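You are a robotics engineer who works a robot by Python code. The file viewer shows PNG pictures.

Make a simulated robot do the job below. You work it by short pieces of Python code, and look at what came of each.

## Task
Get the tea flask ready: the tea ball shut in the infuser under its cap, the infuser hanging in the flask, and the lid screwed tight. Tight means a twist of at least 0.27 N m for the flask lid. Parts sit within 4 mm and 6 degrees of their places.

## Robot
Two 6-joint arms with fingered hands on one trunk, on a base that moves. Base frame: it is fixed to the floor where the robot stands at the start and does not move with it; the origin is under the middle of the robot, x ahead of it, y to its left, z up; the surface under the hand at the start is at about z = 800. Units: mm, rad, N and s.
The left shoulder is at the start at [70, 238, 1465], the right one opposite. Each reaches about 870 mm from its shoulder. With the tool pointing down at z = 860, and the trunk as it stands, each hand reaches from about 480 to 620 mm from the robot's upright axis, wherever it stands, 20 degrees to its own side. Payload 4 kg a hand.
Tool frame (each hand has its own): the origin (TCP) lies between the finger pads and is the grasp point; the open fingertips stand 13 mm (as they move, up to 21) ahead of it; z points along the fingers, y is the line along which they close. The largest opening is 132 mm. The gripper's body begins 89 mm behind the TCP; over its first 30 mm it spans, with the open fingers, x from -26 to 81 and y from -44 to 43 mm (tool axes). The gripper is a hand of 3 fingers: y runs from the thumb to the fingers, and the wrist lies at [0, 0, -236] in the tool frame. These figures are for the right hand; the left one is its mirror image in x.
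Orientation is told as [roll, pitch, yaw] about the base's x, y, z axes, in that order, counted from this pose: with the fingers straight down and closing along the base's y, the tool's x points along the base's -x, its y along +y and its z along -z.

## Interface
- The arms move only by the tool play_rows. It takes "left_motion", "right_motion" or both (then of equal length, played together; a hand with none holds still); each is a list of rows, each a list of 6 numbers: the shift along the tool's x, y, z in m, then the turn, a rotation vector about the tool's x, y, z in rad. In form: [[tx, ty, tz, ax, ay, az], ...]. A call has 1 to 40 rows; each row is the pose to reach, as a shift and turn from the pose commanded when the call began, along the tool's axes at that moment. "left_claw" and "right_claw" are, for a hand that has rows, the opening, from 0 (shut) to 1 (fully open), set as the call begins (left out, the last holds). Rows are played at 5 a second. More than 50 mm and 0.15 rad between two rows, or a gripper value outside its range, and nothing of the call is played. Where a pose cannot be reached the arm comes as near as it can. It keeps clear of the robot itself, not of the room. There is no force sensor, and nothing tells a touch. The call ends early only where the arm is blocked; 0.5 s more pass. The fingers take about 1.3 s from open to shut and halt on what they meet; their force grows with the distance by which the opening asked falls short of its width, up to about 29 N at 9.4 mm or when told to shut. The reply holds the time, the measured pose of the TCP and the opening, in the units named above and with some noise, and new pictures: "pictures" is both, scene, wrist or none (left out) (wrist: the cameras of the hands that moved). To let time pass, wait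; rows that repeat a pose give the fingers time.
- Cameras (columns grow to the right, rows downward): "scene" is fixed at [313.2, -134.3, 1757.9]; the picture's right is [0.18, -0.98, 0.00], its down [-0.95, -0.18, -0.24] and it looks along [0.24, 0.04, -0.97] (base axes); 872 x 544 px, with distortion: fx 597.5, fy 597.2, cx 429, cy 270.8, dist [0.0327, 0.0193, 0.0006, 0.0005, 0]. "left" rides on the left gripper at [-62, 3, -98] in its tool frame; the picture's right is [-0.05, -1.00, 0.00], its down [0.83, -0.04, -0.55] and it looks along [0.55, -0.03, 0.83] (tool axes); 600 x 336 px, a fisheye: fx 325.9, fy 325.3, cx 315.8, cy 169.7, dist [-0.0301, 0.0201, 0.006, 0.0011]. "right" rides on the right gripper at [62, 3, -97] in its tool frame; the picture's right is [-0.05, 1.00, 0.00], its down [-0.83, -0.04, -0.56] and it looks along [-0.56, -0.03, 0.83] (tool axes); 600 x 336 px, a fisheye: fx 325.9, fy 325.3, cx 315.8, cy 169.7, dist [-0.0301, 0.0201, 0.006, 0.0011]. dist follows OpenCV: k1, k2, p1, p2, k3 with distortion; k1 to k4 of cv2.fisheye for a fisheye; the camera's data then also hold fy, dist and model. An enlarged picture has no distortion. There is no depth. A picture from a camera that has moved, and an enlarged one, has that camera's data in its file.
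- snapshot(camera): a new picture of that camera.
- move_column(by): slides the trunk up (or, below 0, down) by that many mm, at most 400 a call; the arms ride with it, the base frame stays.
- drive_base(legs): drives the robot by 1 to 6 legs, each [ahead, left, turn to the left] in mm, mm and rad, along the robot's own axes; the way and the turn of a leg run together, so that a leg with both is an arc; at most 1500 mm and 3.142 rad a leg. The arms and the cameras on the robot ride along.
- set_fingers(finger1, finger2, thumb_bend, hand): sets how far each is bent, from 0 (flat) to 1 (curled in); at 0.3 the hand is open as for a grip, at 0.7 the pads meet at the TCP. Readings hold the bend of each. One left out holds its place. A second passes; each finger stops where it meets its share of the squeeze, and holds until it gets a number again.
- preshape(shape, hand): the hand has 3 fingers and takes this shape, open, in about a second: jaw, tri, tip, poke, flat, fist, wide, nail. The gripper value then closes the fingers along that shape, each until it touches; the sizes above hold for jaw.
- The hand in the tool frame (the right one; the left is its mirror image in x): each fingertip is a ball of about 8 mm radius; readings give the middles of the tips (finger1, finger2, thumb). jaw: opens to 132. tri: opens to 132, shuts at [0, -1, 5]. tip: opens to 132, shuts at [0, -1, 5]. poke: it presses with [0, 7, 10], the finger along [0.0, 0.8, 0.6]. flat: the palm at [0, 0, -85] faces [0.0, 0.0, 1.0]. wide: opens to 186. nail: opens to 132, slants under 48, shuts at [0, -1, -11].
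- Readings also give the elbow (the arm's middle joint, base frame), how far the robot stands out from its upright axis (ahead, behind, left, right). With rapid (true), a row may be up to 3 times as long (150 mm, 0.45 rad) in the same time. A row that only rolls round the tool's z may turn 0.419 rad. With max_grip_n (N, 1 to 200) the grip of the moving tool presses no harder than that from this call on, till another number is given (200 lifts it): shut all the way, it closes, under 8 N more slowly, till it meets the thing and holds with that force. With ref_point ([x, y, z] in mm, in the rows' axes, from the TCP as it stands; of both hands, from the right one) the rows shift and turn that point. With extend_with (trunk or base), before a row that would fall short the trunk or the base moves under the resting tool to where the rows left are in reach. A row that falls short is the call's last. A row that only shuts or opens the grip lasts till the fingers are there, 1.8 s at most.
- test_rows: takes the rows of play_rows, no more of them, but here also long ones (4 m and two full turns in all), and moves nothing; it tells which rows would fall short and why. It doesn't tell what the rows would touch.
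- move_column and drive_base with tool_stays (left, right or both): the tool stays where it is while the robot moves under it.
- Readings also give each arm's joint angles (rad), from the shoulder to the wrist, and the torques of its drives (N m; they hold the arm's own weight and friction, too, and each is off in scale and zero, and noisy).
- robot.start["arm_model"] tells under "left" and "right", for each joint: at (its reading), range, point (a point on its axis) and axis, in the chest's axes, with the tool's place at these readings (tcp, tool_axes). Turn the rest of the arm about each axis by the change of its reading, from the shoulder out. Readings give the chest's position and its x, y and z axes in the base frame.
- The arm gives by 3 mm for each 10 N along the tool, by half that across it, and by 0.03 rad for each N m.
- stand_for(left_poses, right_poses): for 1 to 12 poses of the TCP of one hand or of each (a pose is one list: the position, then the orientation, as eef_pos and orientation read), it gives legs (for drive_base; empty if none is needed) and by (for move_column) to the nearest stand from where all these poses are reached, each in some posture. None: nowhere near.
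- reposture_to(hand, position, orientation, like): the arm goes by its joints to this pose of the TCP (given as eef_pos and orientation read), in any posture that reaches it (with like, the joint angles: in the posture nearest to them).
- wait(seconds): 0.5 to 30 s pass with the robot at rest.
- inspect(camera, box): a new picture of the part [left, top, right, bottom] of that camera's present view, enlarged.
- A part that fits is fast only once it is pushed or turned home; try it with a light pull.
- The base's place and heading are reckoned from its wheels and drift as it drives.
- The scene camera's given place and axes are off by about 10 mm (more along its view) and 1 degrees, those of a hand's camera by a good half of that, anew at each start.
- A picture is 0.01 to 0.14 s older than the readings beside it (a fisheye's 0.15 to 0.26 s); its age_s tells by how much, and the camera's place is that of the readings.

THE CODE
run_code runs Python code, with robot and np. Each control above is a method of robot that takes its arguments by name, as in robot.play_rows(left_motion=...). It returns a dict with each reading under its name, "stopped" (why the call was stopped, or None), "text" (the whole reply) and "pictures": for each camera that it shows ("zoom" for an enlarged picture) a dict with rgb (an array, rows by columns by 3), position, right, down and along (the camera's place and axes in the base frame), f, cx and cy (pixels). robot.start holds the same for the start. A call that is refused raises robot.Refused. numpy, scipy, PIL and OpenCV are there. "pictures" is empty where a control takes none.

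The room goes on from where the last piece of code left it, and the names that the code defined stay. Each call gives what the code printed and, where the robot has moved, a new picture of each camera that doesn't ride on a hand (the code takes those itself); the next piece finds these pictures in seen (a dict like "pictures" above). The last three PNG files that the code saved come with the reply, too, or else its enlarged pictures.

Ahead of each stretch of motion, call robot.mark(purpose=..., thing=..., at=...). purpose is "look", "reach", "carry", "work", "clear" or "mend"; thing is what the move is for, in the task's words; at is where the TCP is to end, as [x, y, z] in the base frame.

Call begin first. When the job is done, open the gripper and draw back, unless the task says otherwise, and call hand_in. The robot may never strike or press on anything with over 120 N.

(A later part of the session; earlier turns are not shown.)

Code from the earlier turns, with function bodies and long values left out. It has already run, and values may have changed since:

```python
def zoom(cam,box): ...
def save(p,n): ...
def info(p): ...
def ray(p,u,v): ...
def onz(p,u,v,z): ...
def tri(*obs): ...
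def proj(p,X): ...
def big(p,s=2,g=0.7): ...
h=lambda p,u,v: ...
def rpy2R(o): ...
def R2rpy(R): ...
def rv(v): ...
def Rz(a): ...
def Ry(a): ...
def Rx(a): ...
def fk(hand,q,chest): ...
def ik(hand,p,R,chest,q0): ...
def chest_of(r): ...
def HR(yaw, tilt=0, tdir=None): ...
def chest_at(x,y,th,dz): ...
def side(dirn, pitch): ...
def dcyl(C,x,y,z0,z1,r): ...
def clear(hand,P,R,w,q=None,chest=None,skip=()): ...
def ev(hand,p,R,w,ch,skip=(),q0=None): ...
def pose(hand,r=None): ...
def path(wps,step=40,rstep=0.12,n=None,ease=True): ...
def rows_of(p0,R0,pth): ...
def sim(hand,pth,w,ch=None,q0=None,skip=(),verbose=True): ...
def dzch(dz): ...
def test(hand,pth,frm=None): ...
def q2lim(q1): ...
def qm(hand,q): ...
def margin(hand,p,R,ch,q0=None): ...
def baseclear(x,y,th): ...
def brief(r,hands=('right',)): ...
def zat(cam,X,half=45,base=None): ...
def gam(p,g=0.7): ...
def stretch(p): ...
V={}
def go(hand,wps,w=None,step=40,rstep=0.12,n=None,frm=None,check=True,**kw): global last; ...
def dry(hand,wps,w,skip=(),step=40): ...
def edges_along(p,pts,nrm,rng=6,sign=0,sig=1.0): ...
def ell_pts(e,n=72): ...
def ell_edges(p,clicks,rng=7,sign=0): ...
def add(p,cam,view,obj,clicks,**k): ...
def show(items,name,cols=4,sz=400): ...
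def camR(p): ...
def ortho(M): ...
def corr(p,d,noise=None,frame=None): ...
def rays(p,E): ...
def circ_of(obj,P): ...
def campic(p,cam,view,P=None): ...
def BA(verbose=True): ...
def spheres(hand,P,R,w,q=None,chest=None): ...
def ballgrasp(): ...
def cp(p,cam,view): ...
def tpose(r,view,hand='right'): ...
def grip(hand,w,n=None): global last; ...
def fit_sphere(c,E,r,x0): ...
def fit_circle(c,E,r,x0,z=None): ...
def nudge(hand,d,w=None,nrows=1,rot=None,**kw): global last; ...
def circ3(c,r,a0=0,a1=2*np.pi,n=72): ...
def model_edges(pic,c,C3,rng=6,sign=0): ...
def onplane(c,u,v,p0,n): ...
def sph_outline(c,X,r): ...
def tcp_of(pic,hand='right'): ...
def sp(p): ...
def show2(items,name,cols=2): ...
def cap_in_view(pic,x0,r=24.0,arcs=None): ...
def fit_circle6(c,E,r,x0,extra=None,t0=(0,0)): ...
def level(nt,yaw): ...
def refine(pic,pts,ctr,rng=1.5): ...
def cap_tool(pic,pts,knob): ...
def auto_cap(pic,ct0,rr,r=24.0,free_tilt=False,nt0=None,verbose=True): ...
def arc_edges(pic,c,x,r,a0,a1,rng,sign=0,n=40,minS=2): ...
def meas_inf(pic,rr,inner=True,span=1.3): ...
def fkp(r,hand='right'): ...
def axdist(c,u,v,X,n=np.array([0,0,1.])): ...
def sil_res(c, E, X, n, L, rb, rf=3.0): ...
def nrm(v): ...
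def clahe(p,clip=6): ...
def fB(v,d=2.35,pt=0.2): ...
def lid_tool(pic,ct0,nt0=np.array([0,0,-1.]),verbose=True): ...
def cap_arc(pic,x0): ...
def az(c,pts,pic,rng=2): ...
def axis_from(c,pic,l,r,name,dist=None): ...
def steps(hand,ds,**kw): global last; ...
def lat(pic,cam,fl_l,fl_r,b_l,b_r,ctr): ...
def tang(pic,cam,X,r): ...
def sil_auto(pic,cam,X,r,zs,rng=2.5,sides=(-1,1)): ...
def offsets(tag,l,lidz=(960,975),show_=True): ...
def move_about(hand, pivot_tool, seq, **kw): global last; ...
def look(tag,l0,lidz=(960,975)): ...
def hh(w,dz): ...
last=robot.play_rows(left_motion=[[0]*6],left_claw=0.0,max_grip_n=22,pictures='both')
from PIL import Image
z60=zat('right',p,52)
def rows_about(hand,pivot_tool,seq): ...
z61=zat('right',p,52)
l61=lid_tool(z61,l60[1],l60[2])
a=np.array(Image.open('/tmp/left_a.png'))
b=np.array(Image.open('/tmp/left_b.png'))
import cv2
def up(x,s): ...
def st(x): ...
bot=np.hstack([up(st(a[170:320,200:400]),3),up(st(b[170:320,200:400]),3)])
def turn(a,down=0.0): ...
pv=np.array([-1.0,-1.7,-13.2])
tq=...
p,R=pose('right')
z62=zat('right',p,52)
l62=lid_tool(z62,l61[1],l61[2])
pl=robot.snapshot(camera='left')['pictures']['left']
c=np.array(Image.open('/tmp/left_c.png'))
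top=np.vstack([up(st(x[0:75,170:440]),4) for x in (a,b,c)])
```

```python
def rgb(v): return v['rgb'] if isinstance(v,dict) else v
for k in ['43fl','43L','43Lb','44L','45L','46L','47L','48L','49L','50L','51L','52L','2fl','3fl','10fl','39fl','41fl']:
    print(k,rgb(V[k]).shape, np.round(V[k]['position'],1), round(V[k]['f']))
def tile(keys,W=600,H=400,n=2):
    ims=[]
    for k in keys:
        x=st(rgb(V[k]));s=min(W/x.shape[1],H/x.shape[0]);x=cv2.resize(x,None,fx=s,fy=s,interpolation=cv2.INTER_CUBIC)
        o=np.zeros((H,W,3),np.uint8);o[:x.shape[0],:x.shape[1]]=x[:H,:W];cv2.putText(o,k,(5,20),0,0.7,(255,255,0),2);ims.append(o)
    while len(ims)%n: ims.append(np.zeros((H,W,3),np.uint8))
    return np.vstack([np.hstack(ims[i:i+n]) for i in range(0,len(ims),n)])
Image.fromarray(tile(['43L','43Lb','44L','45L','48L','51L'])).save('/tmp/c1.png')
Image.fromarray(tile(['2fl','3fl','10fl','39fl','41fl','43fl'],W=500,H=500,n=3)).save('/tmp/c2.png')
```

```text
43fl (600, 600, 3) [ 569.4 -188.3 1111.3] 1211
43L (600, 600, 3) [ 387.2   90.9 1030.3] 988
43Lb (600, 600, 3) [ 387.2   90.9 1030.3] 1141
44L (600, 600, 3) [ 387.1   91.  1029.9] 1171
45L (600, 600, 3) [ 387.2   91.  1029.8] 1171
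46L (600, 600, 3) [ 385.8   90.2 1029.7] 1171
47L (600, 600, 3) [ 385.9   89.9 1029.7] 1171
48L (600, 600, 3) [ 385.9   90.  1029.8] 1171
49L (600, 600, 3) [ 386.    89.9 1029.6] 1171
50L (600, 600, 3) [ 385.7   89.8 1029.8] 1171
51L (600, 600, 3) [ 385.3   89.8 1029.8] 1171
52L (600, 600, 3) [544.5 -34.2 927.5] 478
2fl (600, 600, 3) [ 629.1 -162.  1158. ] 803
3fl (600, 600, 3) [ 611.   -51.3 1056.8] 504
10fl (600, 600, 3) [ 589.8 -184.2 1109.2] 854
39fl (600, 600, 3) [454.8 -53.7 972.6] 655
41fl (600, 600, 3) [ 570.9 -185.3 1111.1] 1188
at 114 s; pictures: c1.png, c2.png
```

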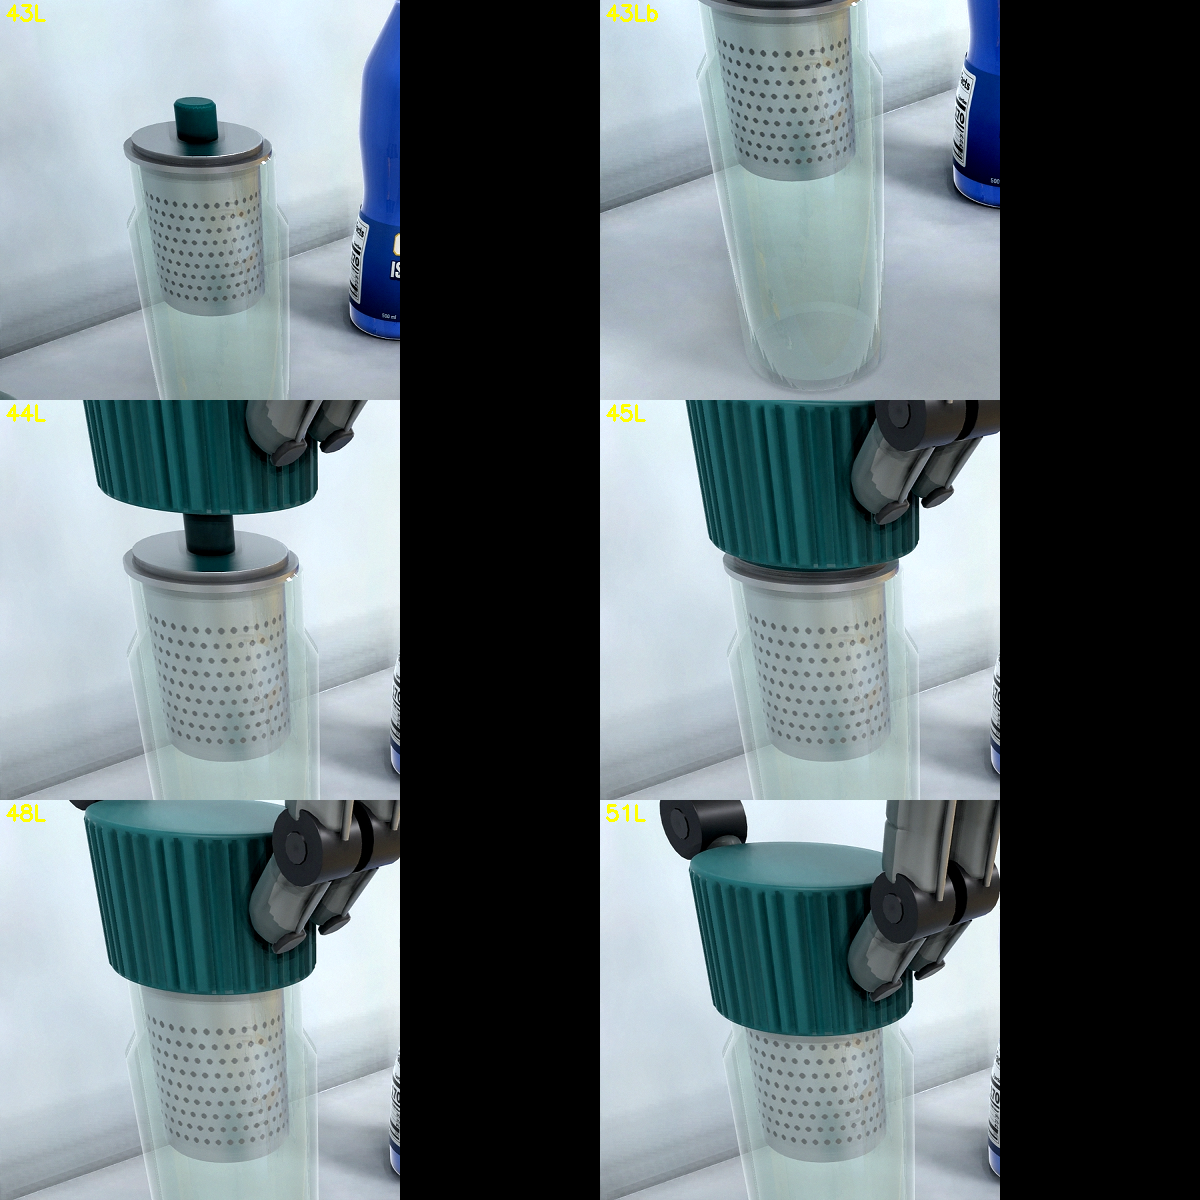

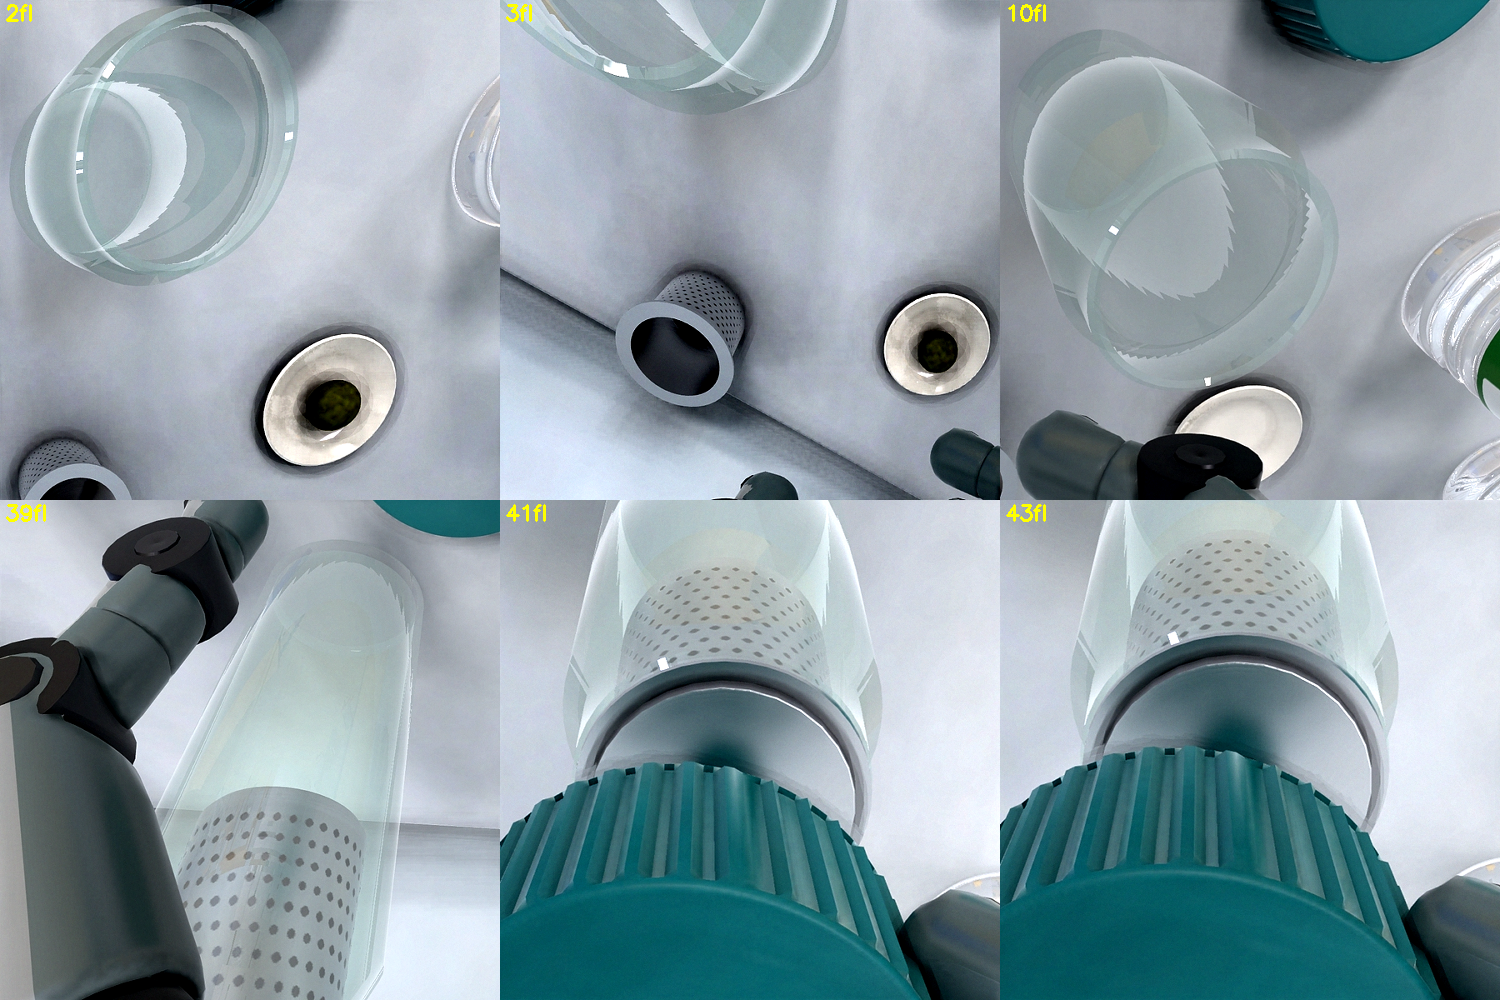

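```python
tq=turn(0.62,0.0)
p,R=pose('right')
z63=zat('right',p,52)
l63=lid_tool(z63,l62[1],l62[2])
pl=robot.snapshot(camera='left')['pictures']['left'];d_=pl['rgb'].copy()
top=np.vstack([up(st(z['rgb'][110:250,130:430]),3.4)[:400] for z in (z62,z63)])
Image.fromarray(top).save('/tmp/c1.png')
top=np.vstack([up(st(x[0:75,170:440]),4) for x in (c,d_)])
Image.fromarray(top).save('/tmp/c2.png')
print(last['text'])
```

```text
t 115.9 stopped None base [-61.4, -150.0, 0.169] chest [-60.3, -150.4, 1310.5]
right [606.2, -100.6, 962.9] [-0.017, 0.02, 2.246] w 55.5 q [1.065, -0.302, 0.0, 0.614, -0.162, -1.676, 2.882] tq [13.86, -3.07, -0.13, 3.58, -0.17, -0.39, 0.1] tips [[11.6, 30.9, 5.1], [-11.6, 34.6, 4.8], [0.3, -38.6, 4.3]] bend [0.55, 0.54, 0.51]
   pivot [606.6 -98.7 976.1] tq7 0.1 left tq [13.83, -2.66, -0.2, 6.6, 0.74, 0.01, 0.0] left rpy [0.015, -1.368, -0.808]
lid [605.6 -97.5 974.4] tilt [0.01 0.01] res 0.05 tool [ -0.76  -1.67 -13.73] [ 0.03 -0.02 -1.  ]
t: 115.9
left_eef_pos: [600.2, -95.8, 847.2]
left_orientation: [0.015, -1.368, -0.808]
left_grip_width: 57.7
left_shape: jaw
left_bend: [0.52, 0.52, 0.53]
left_fingertips: [[-11.9, 39.2, 4.4], [11.2, 38.3, 5.3], [-0.2, -36.3, 3.8]]
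left_joint angles: [0.557, -0.175, 0.0, 0.555, 1.567, -0.792, -0.436]
left_joint torques: [13.83, -2.66, -0.2, 6.6, 0.74, 0.01, 0.0]
left_elbow: [166.1, 71.0, 1063.4]
right_eef_pos: [606.2, -100.6, 962.9]
right_orientation: [-0.017, 0.02, 2.246]
right_grip_width: 55.5
right_shape: jaw
right_bend: [0.55, 0.54, 0.51]
right_fingertips: [[11.6, 30.9, 5.1], [-11.6, 34.6, 4.8], [0.3, -38.6, 4.3]]
right_joint angles: [1.065, -0.302, 0.0, 0.614, -0.162, -1.676, 2.882]
right_joint torques: [13.86, -3.07, -0.13, 3.58, -0.17, -0.39, 0.1]
right_elbow: [305.6, -231.2, 1188.0]
right joints allow a turn about the tool's z of: [0.0, -5.76]
trunk travel left (down, up): [-757.0, 183.0]
robot x, y, heading: [-61.4, -150.0, 0.169]
stands out: [735.0, 259.0, 302.0, 306.0]
chest position: [-60.3, -150.4, 1310.5]
chest axes: [[0.9855, 0.1695, -0.0025], [-0.1695, 0.9855, -0.0002], [0.0025, 0.0007, 1.0]]
at 116 s; pictures: scene, c1.png, c2.png
```

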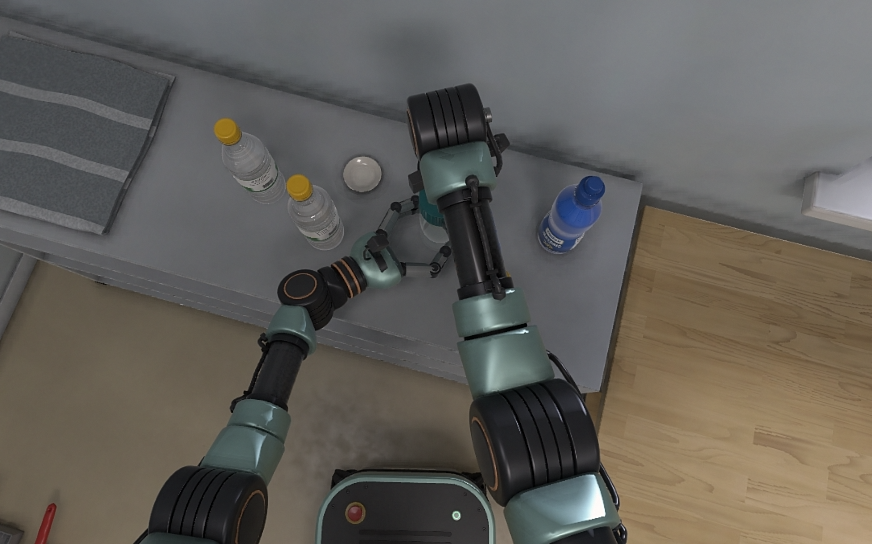

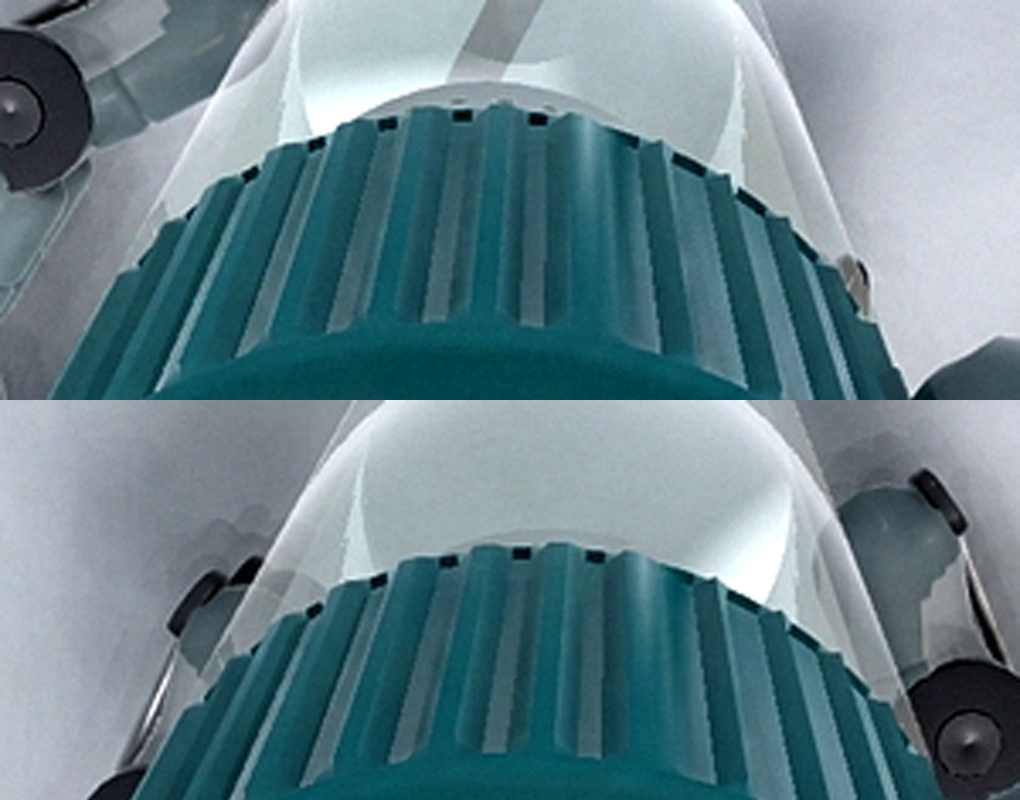

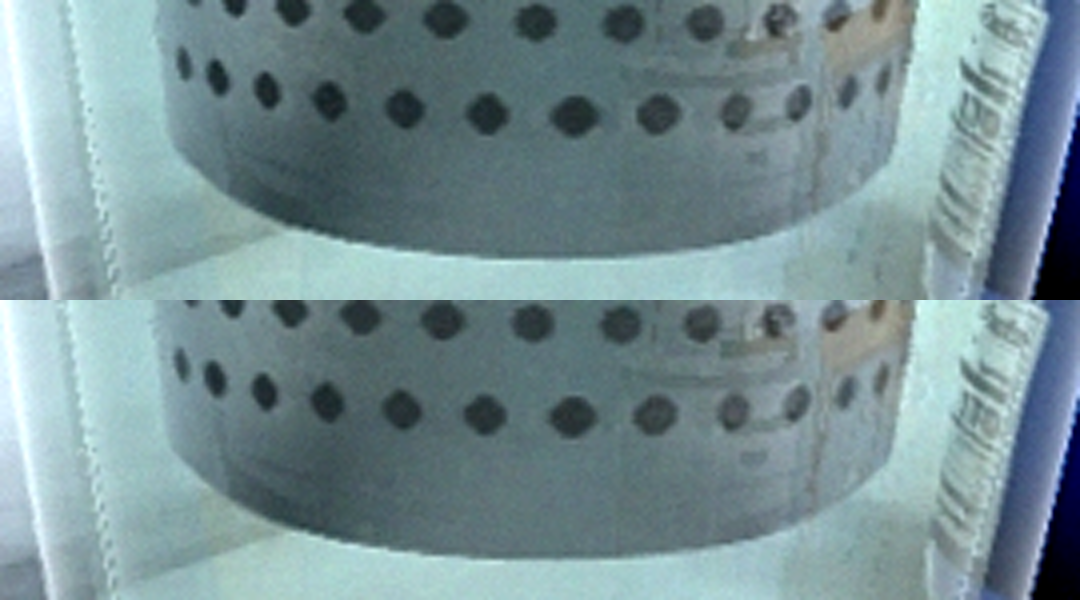

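```python
robot.mark(purpose='work',thing='try the flask lid with a light pull',at=[606.2,-100.6,966.0])
nudge('right',(0,0,9.0),nrows=3)
brief(last,('left',))
p,R=pose('right')
z64=zat('right',p,52)
l64=lid_tool(z64,l63[1],l63[2])
pl=robot.snapshot(camera='left')['pictures']['left'];e_=pl['rgb'].copy()
Image.fromarray(np.hstack([z63['rgb'],z64['rgb']])).save('/tmp/c1.png')
top=np.vstack([up(st(x[0:75,170:440]),4) for x in (d_,e_)])
Image.fromarray(top).save('/tmp/c2.png')
```

```text
t 116.9 stopped None base [-61.4, -150.0, 0.169] chest [-58.3, -150.3, 1311.7]
right [603.3, -101.2, 964.2] [-0.011, 0.02, 2.243] w 55.0 q [1.056, -0.304, 0.0, 0.641, -0.166, -1.695, 2.88] tq [21.23, -3.94, -0.16, 6.87, -0.24, -0.41, 0.11] tips [[11.6, 30.9, 5.1], [-11.6, 34.6, 4.8], [0.3, -38.6, 4.3]] bend [0.55, 0.54, 0.51]
t 116.9 stopped None base [-61.4, -150.0, 0.169] chest [-58.3, -150.3, 1311.7]
left [602.6, -96.5, 848.8] [0.037, -1.37, -0.835] w 57.7 q [0.553, -0.176, 0.0, 0.565, 1.564, -0.792, -0.436] tq [12.17, -1.59, -0.03, 5.56, 0.5, 0.35, 0.14] tips [[-11.9, 39.2, 4.4], [11.2, 38.3, 5.3], [-0.2, -36.3, 3.8]] bend [0.52, 0.52, 0.53]
lid [603.4 -98.7 975.9] tilt [ 0.01 -0.01] res 0.07 tool [ -1.17  -1.23 -12.32] [ 0.02  0.01 -1.  ]
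at 117 s; pictures: scene, c1.png, c2.png
```

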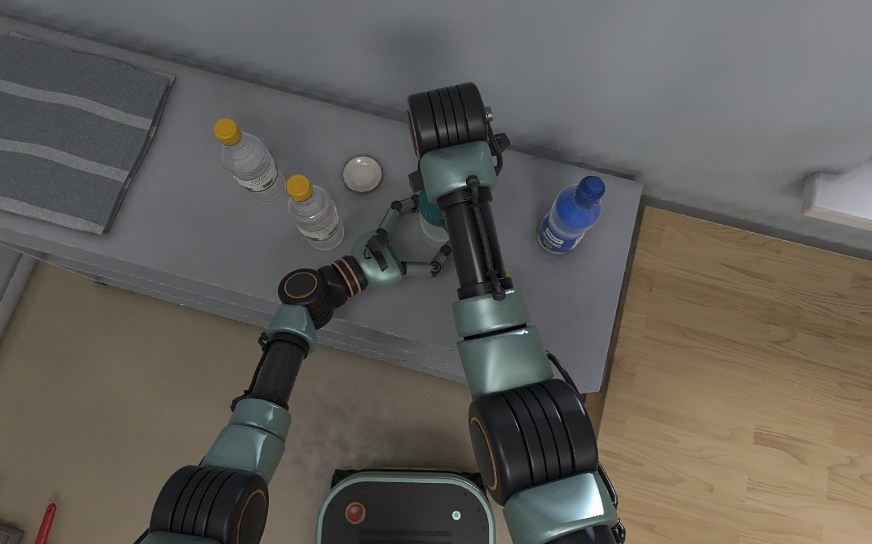

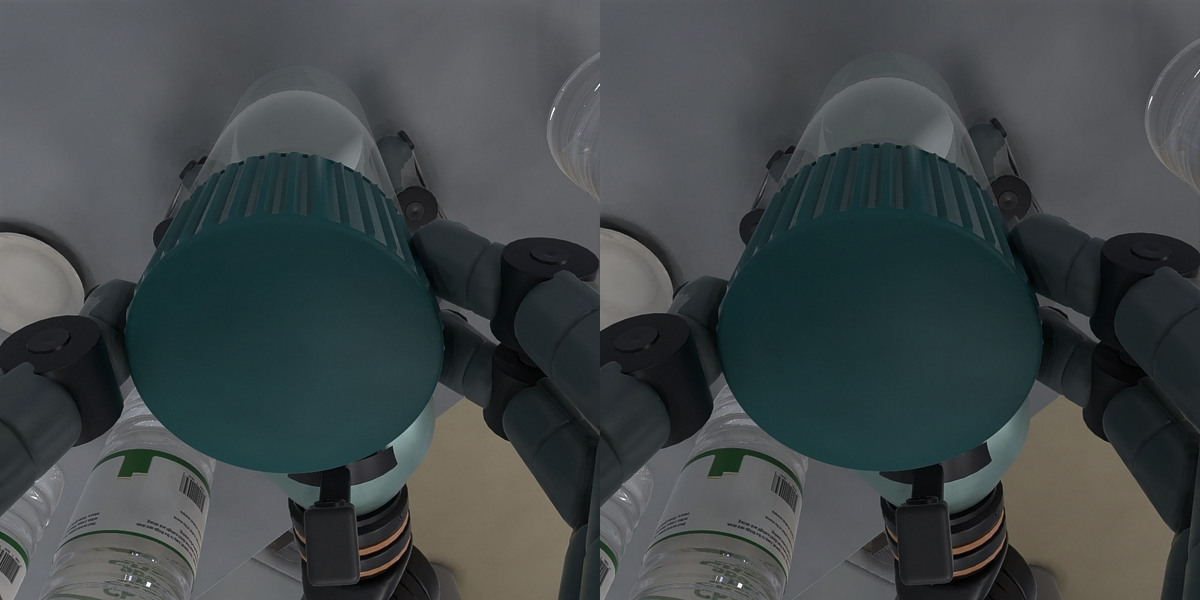

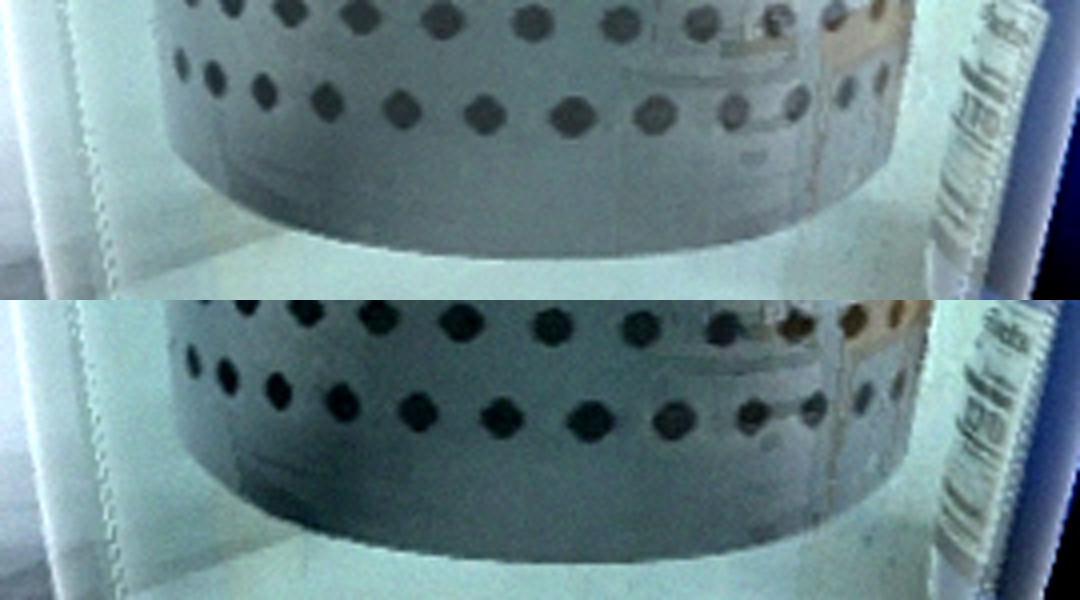

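```python
robot.mark(purpose='reach',thing='flask lid (new grip for the next stroke)',at=[605.5,-98.5,962.0])
p,R=pose('right')
from scipy.spatial.transform import Rotation as Ro
Rt=rpy2R([0,0,last['right_orientation'][2]])
w_=Ro.from_matrix(Rt@R.T).as_rotvec()
print('level by',w_)
nudge('right',(1.0,1.5,-4.0),w=84,nrows=2,rot=w_)
brief(last,('left',))
p,R=pose('right')
z65=zat('right',p,52)
ct0=R.T@(np.array([605.5,-98.5,976.5])-p)
l65=lid_tool(z65,ct0)
print('lid in base (readings)',p+R@l65[1])
pl=robot.snapshot(camera='left')['pictures']['left'];f_=pl['rgb'].copy()
im=z65['rgb'].copy()
for u,v in l65[3]: cv2.circle(im,(int(round(u)),int(round(v))),1,(255,0,0),-1)
Image.fromarray(im).save('/tmp/c1.png');Image.fromarray(f_).save('/tmp/c2.png')
```

```text
level by [ 0.01  0.02 -0.  ]
t 118.3 stopped None base [-61.4, -150.0, 0.169] chest [-59.7, -150.4, 1312.3]
right [603.5, -98.3, 962.3] [0.0, -0.001, 2.239] w 82.0 q [1.103, -0.295, 0.0, 0.546, -0.131, -1.667, 2.897] tq [18.64, -3.65, -0.05, 6.5, -0.07, -0.12, 0.04] tips [[12.2, 50.3, 4.9], [-11.7, 48.3, 6.1], [0.4, -51.5, 3.8]] bend [0.45, 0.45, 0.46]
t 118.3 stopped None base [-61.4, -150.0, 0.169] chest [-59.7, -150.4, 1312.3]
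left [601.0, -94.6, 846.4] [0.01, -1.368, -0.803] w 57.3 q [0.555, -0.175, 0.0, 0.56, 1.567, -0.791, -0.433] tq [12.04, -2.94, -0.1, 5.12, 0.47, -0.3, -0.04] tips [[-11.9, 39.2, 4.4], [11.2, 38.3, 5.3], [-0.2, -36.3, 3.8]] bend [0.52, 0.52, 0.53]
lid [605.8 -97.6 975.9] tilt [0.   0.01] res 0.08 tool [  0.47  -1.57 -13.06] [ 0.01 -0.01 -1.  ]
lid in base (readings) [605.04 -97.71 975.36]
at 118 s; pictures: scene, c1.png, c2.png
```

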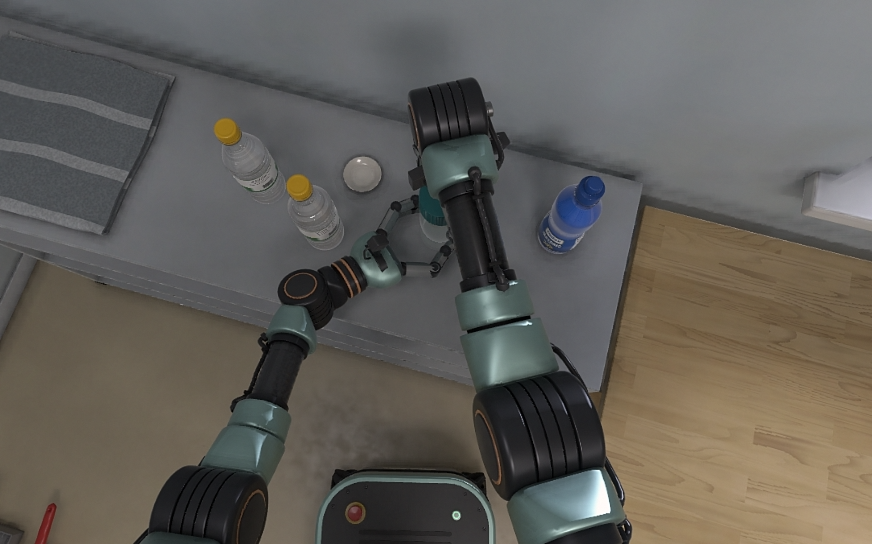

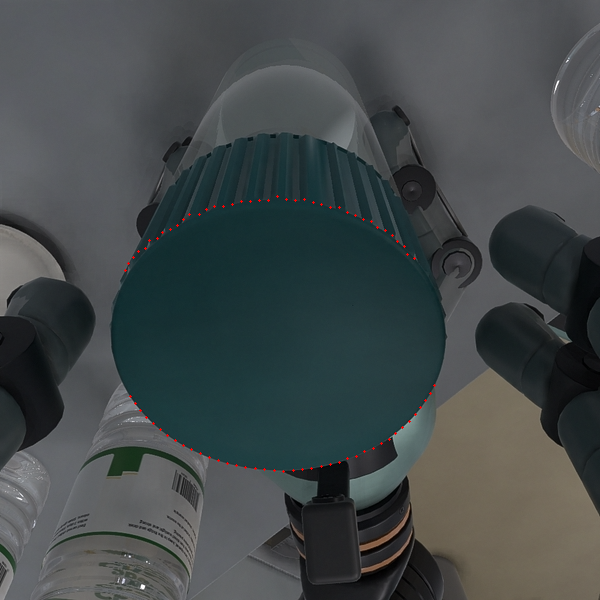

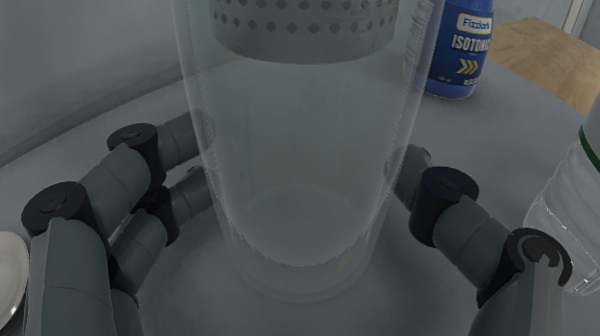

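```python
p,R=pose('right')
sh=(R.T@(np.array([605.0,-97.9,960.0])-p)/1000).tolist()
rows=[[*sh,0,0,-0.14]]+[[*sh,0,0,-0.14-0.39*(i+1)] for i in range(14)]
last=robot.play_rows(right_motion=rows);brief(last,('right','left'))
p,R=pose('right')
z66=zat('right',p,52)
ct0=R.T@(np.array([605.0,-97.7,975.4])-p)
l66=lid_tool(z66,ct0)
print('lid in base (readings)',p+R@l66[1])
im=z66['rgb'].copy()
for u,v in l66[3]: cv2.circle(im,(int(round(u)),int(round(v))),1,(255,0,0),-1)
Image.fromarray(im).save('/tmp/c1.png')
```

```text
t 121.7 stopped None base [-61.4, -150.0, 0.169] chest [-59.7, -150.4, 1312.3]
right [605.7, -99.3, 960.5] [0.007, -0.003, 1.558] w 82.1 q [1.127, -0.29, 0.0, 0.497, -0.12, -1.641, -2.705] tq [18.66, -3.2, -0.01, 6.34, 0.01, -0.16, 0.0] tips [[12.2, 50.3, 4.9], [-11.2, 50.6, 5.6], [0.4, -51.5, 3.8]] bend [0.45, 0.45, 0.46]
left [600.9, -94.7, 846.4] [0.01, -1.368, -0.803] w 57.3 q [0.553, -0.175, 0.0, 0.56, 1.566, -0.791, -0.433] tq [11.98, -2.38, -0.41, 5.18, 0.4, -0.23, -0.01] tips [[-11.9, 39.2, 4.4], [11.2, 38.3, 5.3], [-0.2, -36.3, 3.8]] bend [0.52, 0.52, 0.53]
lid [605.5 -98.  976.3] tilt [-0.01  0.01] res 0.07 tool [ -0.74   0.58 -15.42] [-0.01 -0.01 -1.  ]
lid in base (readings) [605.24 -98.6  975.92]
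at 122 s; pictures: scene, c1.png
```

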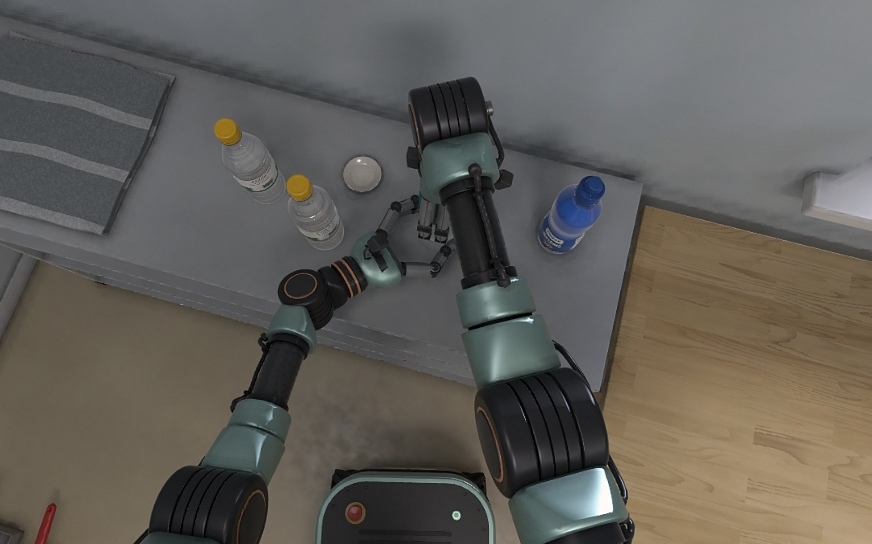

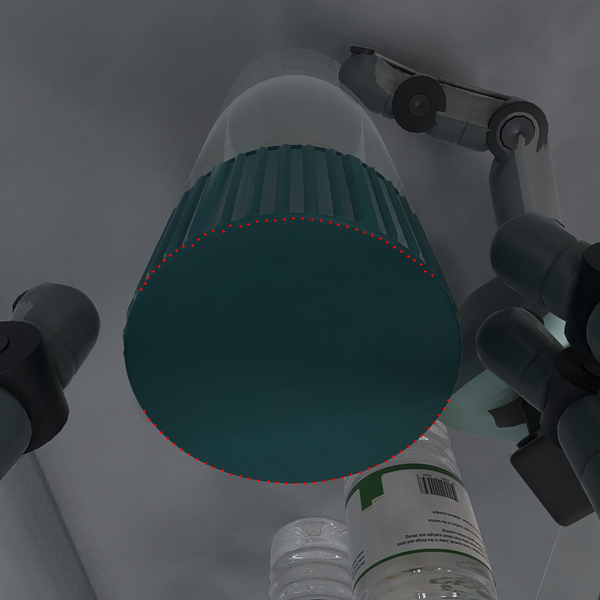

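```python
grip('right',0,14)
robot.mark(purpose='work',thing='screw the flask lid tight',at=[605.5,-98.8,958.0])
pv=np.array([-0.4,0.3,-15.4])
def roll(a,down=0.0):
    global last
    n=int(np.ceil(a/(0.147 if down else 0.22)))
    rows=[[0,0,down*(i+1)/n/1000,0,0,a*(i+1)/n] for i in range(n)]
    last=robot.play_rows(right_motion=rows);brief(last,('right',))
    p,R=pose('right');print('   pivot',(p+R@pv).round(1),'tq7',last['right_joint torques'][-1],'left',last['left_eef_pos'],last['left_joint torques'],'left rpy',last['left_orientation'])
    return last['right_joint torques'][-1]
p,R=pose('right')
z67=zat('right',p,52);l67=lid_tool(z67,l66[1])
tq=roll(1.0,2.0)
p,R=pose('right')
z68=zat('right',p,52);l68=lid_tool(z68,l67[1])
g_=robot.snapshot(camera='left')['pictures']['left']['rgb'].copy()
Image.fromarray(np.hstack([st(z67['rgb']),st(z68['rgb'])])).save('/tmp/c1.png')
Image.fromarray(np.vstack([up(st(x[0:75,170:440]),4) for x in (f_,g_)])).save('/tmp/c2.png')
```

```text
t 123.4 stopped None base [-61.4, -150.0, 0.169] chest [-59.8, -150.4, 1312.3]
right [605.5, -99.2, 960.0] [0.004, -0.001, 1.554] w 55.5 q [1.126, -0.291, 0.0, 0.499, -0.122, -1.641, -2.7] tq [19.86, -3.23, -0.08, 5.88, -0.06, -0.04, 0.06] tips [[11.8, 35.5, 5.3], [-11.2, 35.8, 4.9], [0.1, -37.0, 3.5]] bend [0.53, 0.53, 0.53]
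lid [607.1 -96.7 973.9] tilt [0.   0.02] res 0.09 tool [ -0.7   -0.3  -14.96] [-0.   -0.02 -1.  ]
t 125.3 stopped None base [-61.4, -150.0, 0.169] chest [-60.2, -150.5, 1312.4]
right [605.5, -97.1, 960.2] [0.004, 0.002, 0.557] w 55.1 q [1.124, -0.291, 0.0, 0.499, -0.122, -1.637, -1.702] tq [18.1, -3.08, -0.01, 5.09, 0.19, 0.42, 0.14] tips [[11.7, 35.3, 5.3], [-12.6, 34.8, 5.0], [0.1, -37.0, 3.5]] bend [0.53, 0.54, 0.53]
   pivot [605.7 -96.7 975.6] tq7 0.14 left [600.8, -94.6, 846.5] [12.43, -3.24, -0.54, 5.62, 0.42, -0.57, -0.04] left rpy [0.008, -1.368, -0.803]
lid [605.8 -98.2 974.8] tilt [0.01 0.01] res 0.09 tool [  0.05   0.25 -15.74] [-0.   -0.02 -1.  ]
at 125 s; pictures: scene, c1.png, c2.png
```

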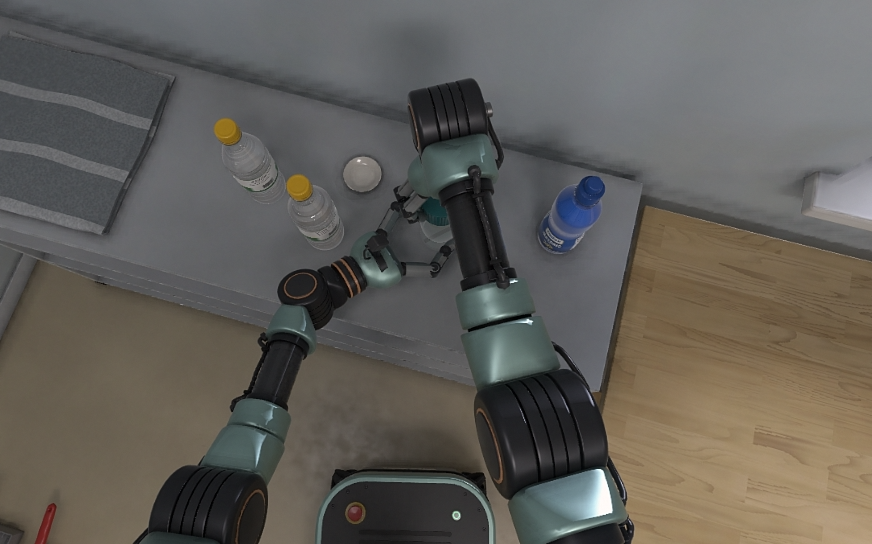

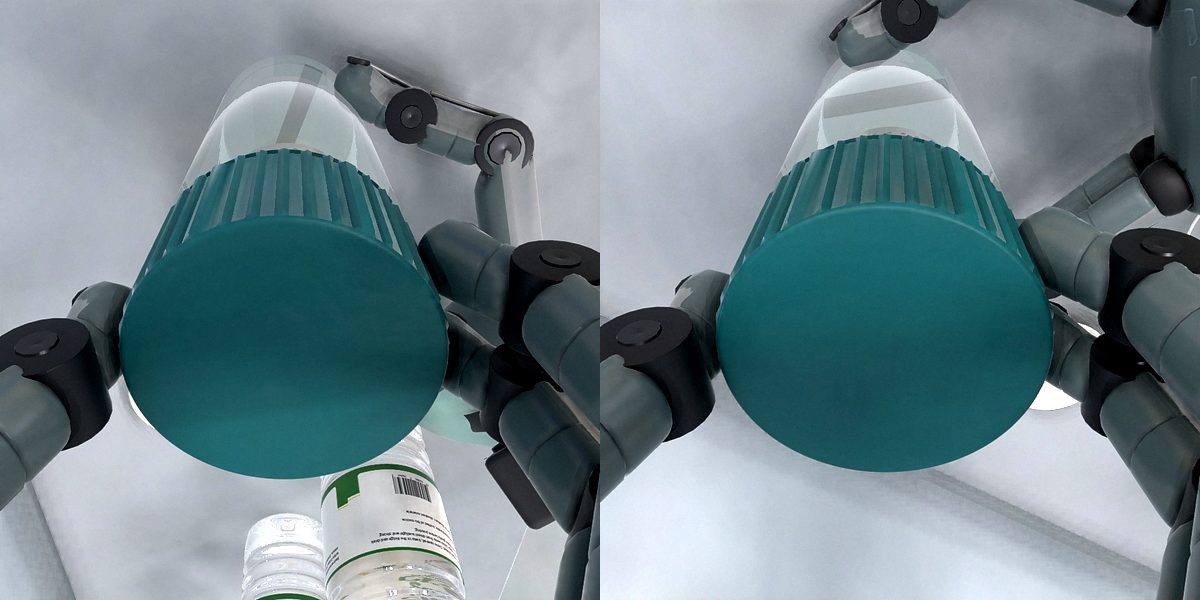

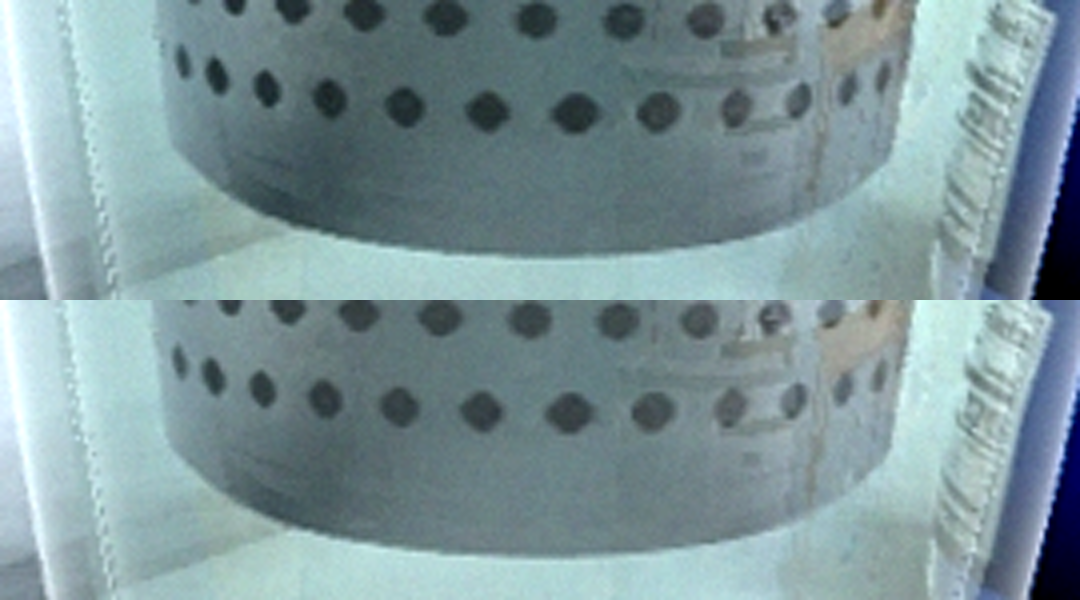

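```python
zs=[z68]
for a_ in (1.1,1.1):
    tq=roll(a_)
    p,R=pose('right')
    z=zat('right',p,52);l=lid_tool(z,l68[1]);zs.append(z);print('   lid',p+R@l[1])
    if abs(tq)>0.28 or last['stopped']: break
h_=robot.snapshot(camera='left')['pictures']['left']['rgb'].copy()
Image.fromarray(np.hstack([st(z['rgb']) for z in zs])).save('/tmp/c1.png')
Image.fromarray(np.vstack([up(st(x[0:75,170:440]),4) for x in (g_,h_)])).save('/tmp/c2.png')
```

```text
t 126.8 stopped None base [-61.4, -150.0, 0.169] chest [-60.0, -150.4, 1312.3]
right [605.7, -97.3, 959.9] [0.001, 0.006, -0.541] w 55.1 q [1.127, -0.29, 0.0, 0.494, -0.117, -1.635, -0.606] tq [19.09, -2.2, -0.05, 5.91, -0.07, 0.29, 0.03] tips [[11.7, 35.3, 5.3], [-12.6, 34.8, 5.0], [0.1, -37.0, 3.5]] bend [0.54, 0.54, 0.53]
   pivot [606.3 -97.3 975.3] tq7 0.03 left [601.0, -94.8, 846.6] [12.0, -3.18, 0.03, 5.49, 0.29, -0.38, -0.04] left rpy [0.004, -1.368, -0.799]
lid [607.  -98.6 975. ] tilt [-0.    0.01] res 0.08 tool [ -0.24   0.91 -15.39] [-0.    0.01 -1.  ]
   lid [606.45 -96.7  975.29]
t 128.4 stopped None base [-61.4, -150.0, 0.169] chest [-60.2, -150.4, 1312.4]
right [604.6, -97.3, 958.9] [-0.004, 0.002, -1.64] w 54.7 q [1.124, -0.291, 0.0, 0.496, -0.122, -1.635, 0.496] tq [18.33, -2.1, -0.18, 6.4, -0.06, 0.09, 0.11] tips [[11.7, 35.3, 5.3], [-12.6, 34.8, 5.0], [0.1, -37.0, 3.5]] bend [0.54, 0.54, 0.53]
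   pivot [604.9 -97.8 974.3] tq7 0.11 left [600.6, -94.9, 846.5] [12.25, -2.26, -0.37, 5.42, 0.46, -0.19, -0.03] left rpy [0.012, -1.365, -0.806]
lid [605.2 -97.2 973.2] tilt [0.01 0.03] res 0.08 tool [ -0.41   0.94 -15.12] [-0.    0.03 -1.  ]
   lid [605.57 -97.81 974.02]
at 128 s; pictures: scene, c1.png, c2.png
```

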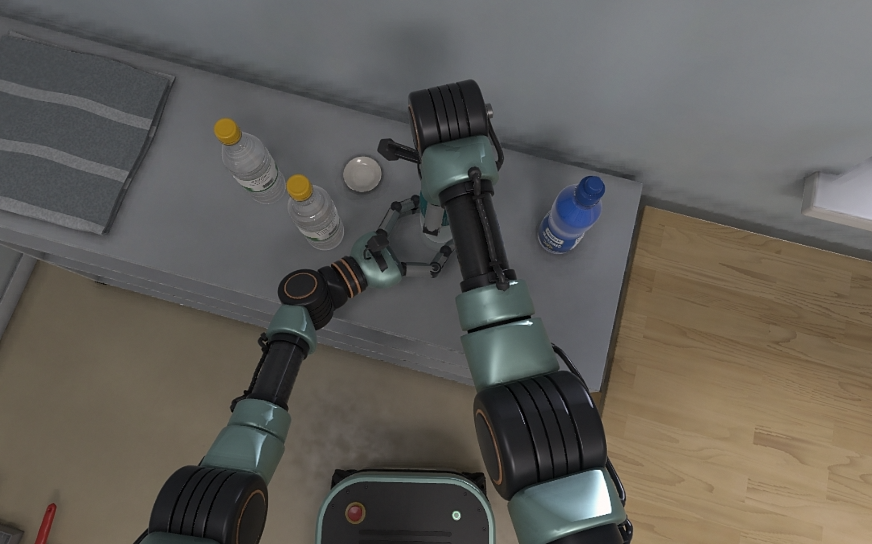

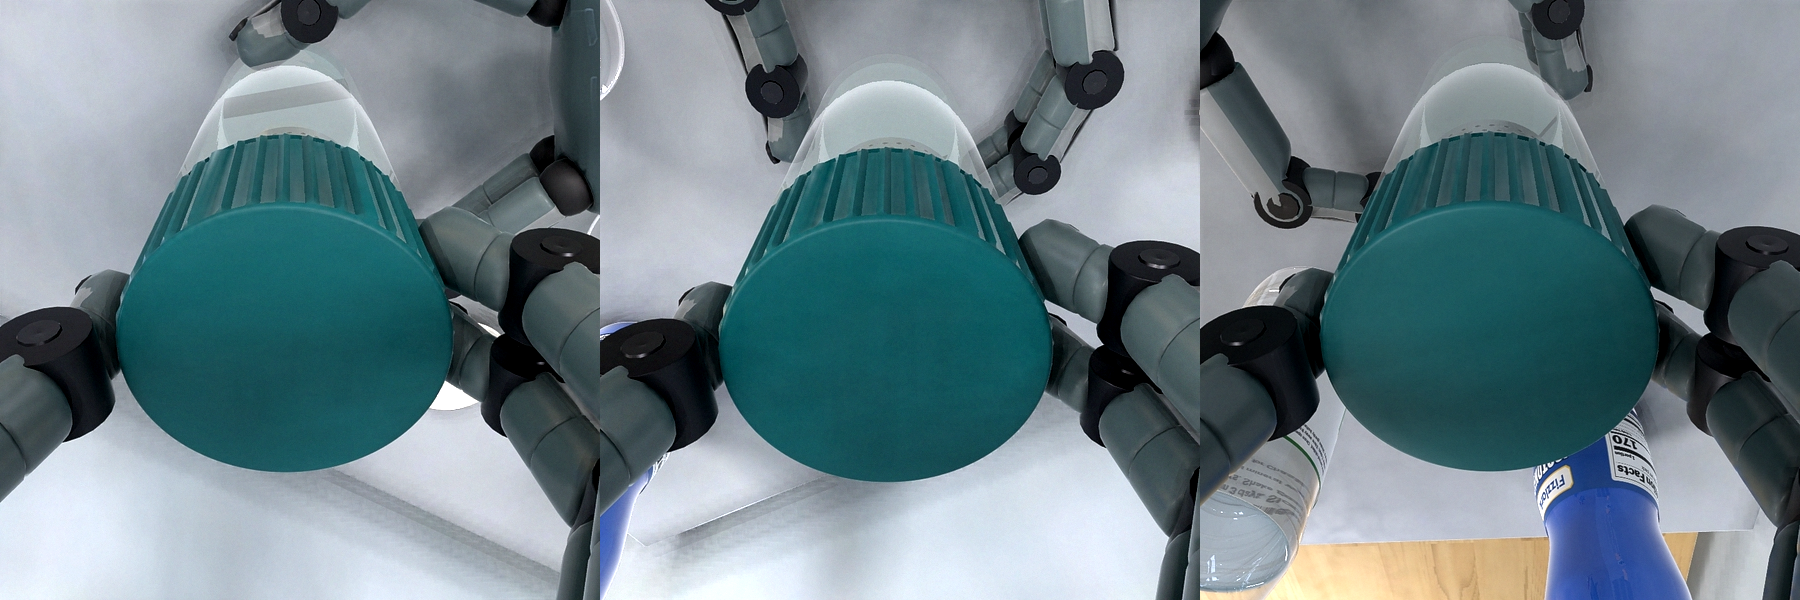

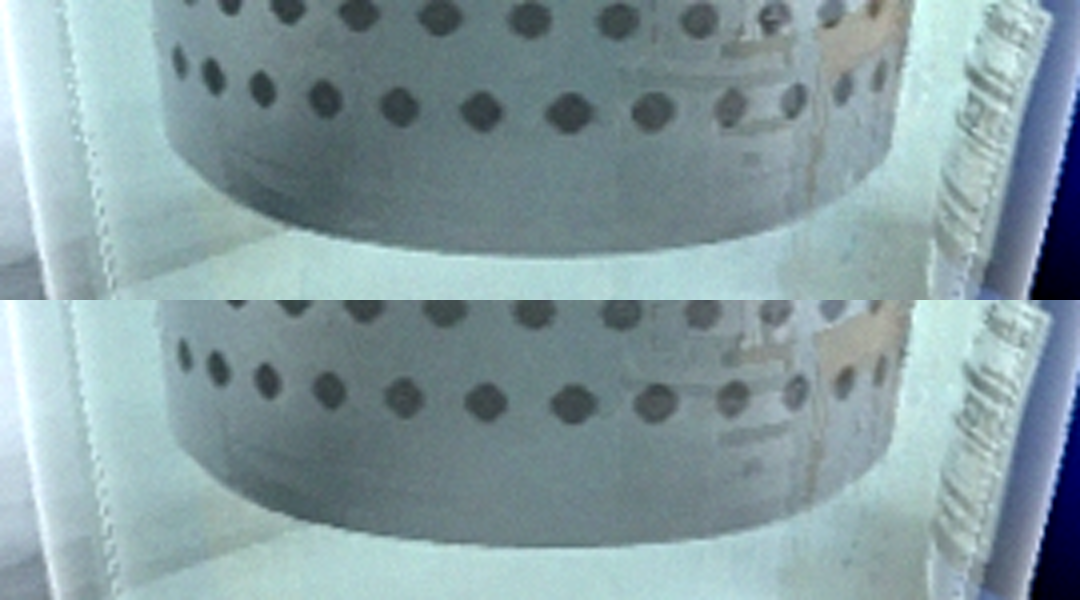

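```python
zs=[zs[-1]]
for a_ in (0.87,0.73,0.73):
    tq=roll(a_,0.6)
    p,R=pose('right')
    z=zat('right',p,52);l=lid_tool(z,l68[1]);zs.append(z);print('   lid',p+R@l[1])
    if abs(tq)>0.28 or last['stopped']: break
i_=robot.snapshot(camera='left')['pictures']['left']['rgb'].copy()
Image.fromarray(np.hstack([st(z['rgb'])[:400] for z in zs[-3:]])).save('/tmp/c1.png')
Image.fromarray(np.vstack([up(st(x[0:75,170:440]),4) for x in (h_,i_)])).save('/tmp/c2.png')
```

```text
t 129.9 stopped None base [-61.4, -150.0, 0.169] chest [-60.0, -150.4, 1312.3]
right [606.5, -97.5, 957.6] [-0.006, 0.0, -2.51] w 54.7 q [1.126, -0.29, 0.0, 0.492, -0.119, -1.632, 1.367] tq [17.93, -1.98, -0.1, 6.1, -0.2, -0.12, 0.08] tips [[11.7, 35.3, 5.3], [-12.6, 34.8, 5.0], [0.1, -37.0, 3.5]] bend [0.54, 0.54, 0.53]
   pivot [606.4 -98.1 973. ] tq7 0.08 left [600.7, -94.9, 846.6] [12.55, -1.89, -0.29, 5.41, 0.47, -0.02, 0.04] left rpy [0.011, -1.368, -0.805]
lid [605.5 -98.  973.3] tilt [-0.    0.01] res 0.05 tool [  0.33   0.41 -15.65] [ 0.01  0.   -1.  ]
   lid [607.06 -97.71 973.25]
t 131.3 stopped None base [-61.4, -150.0, 0.169] chest [-58.6, -150.0, 1310.0]
right [605.9, -98.1, 956.8] [0.0, -0.004, 3.042] w 54.7 q [1.131, -0.29, 0.0, 0.482, -0.119, -1.627, 2.096] tq [17.69, -2.14, -0.05, 5.21, -0.11, 0.16, 0.08] tips [[11.7, 35.3, 5.3], [-12.6, 34.8, 5.0], [0.1, -37.0, 3.5]] bend [0.54, 0.54, 0.53]
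   pivot [605.5 -98.4 972.2] tq7 0.08 left [600.6, -94.9, 846.5] [13.24, -2.26, 0.11, 4.81, 0.62, -0.25, -0.07] left rpy [0.013, -1.367, -0.807]
lid [605.8 -97.4 972.9] tilt [0.   0.01] res 0.07 tool [  0.14   0.51 -15.55] [ 0.01  0.   -1.  ]
   lid [606.05 -98.63 972.35]
t 132.6 stopped None base [-61.4, -150.0, 0.169] chest [-58.5, -149.9, 1309.9]
right [605.5, -98.2, 956.4] [0.002, -0.001, 2.31] w 54.7 q [1.127, -0.291, 0.0, 0.485, -0.122, -1.628, 2.829] tq [17.74, -2.77, -0.05, 4.73, -0.33, -0.15, 0.04] tips [[11.7, 35.3, 5.3], [-12.6, 34.8, 5.0], [0.1, -37.0, 3.5]] bend [0.54, 0.54, 0.53]
   pivot [605.  -98.1 971.8] tq7 0.04 left [600.6, -94.8, 846.4] [13.0, -2.55, -0.45, 5.51, 0.46, -0.05, 0.06] left rpy [0.009, -1.369, -0.806]
lid [606.3 -98.7 973. ] tilt [0.01 0.01] res 0.05 tool [  0.07   0.61 -15.49] [ 0.01  0.   -1.  ]
   lid [605.13 -98.65 971.89]
at 133 s; pictures: scene, c1.png, c2.png
```

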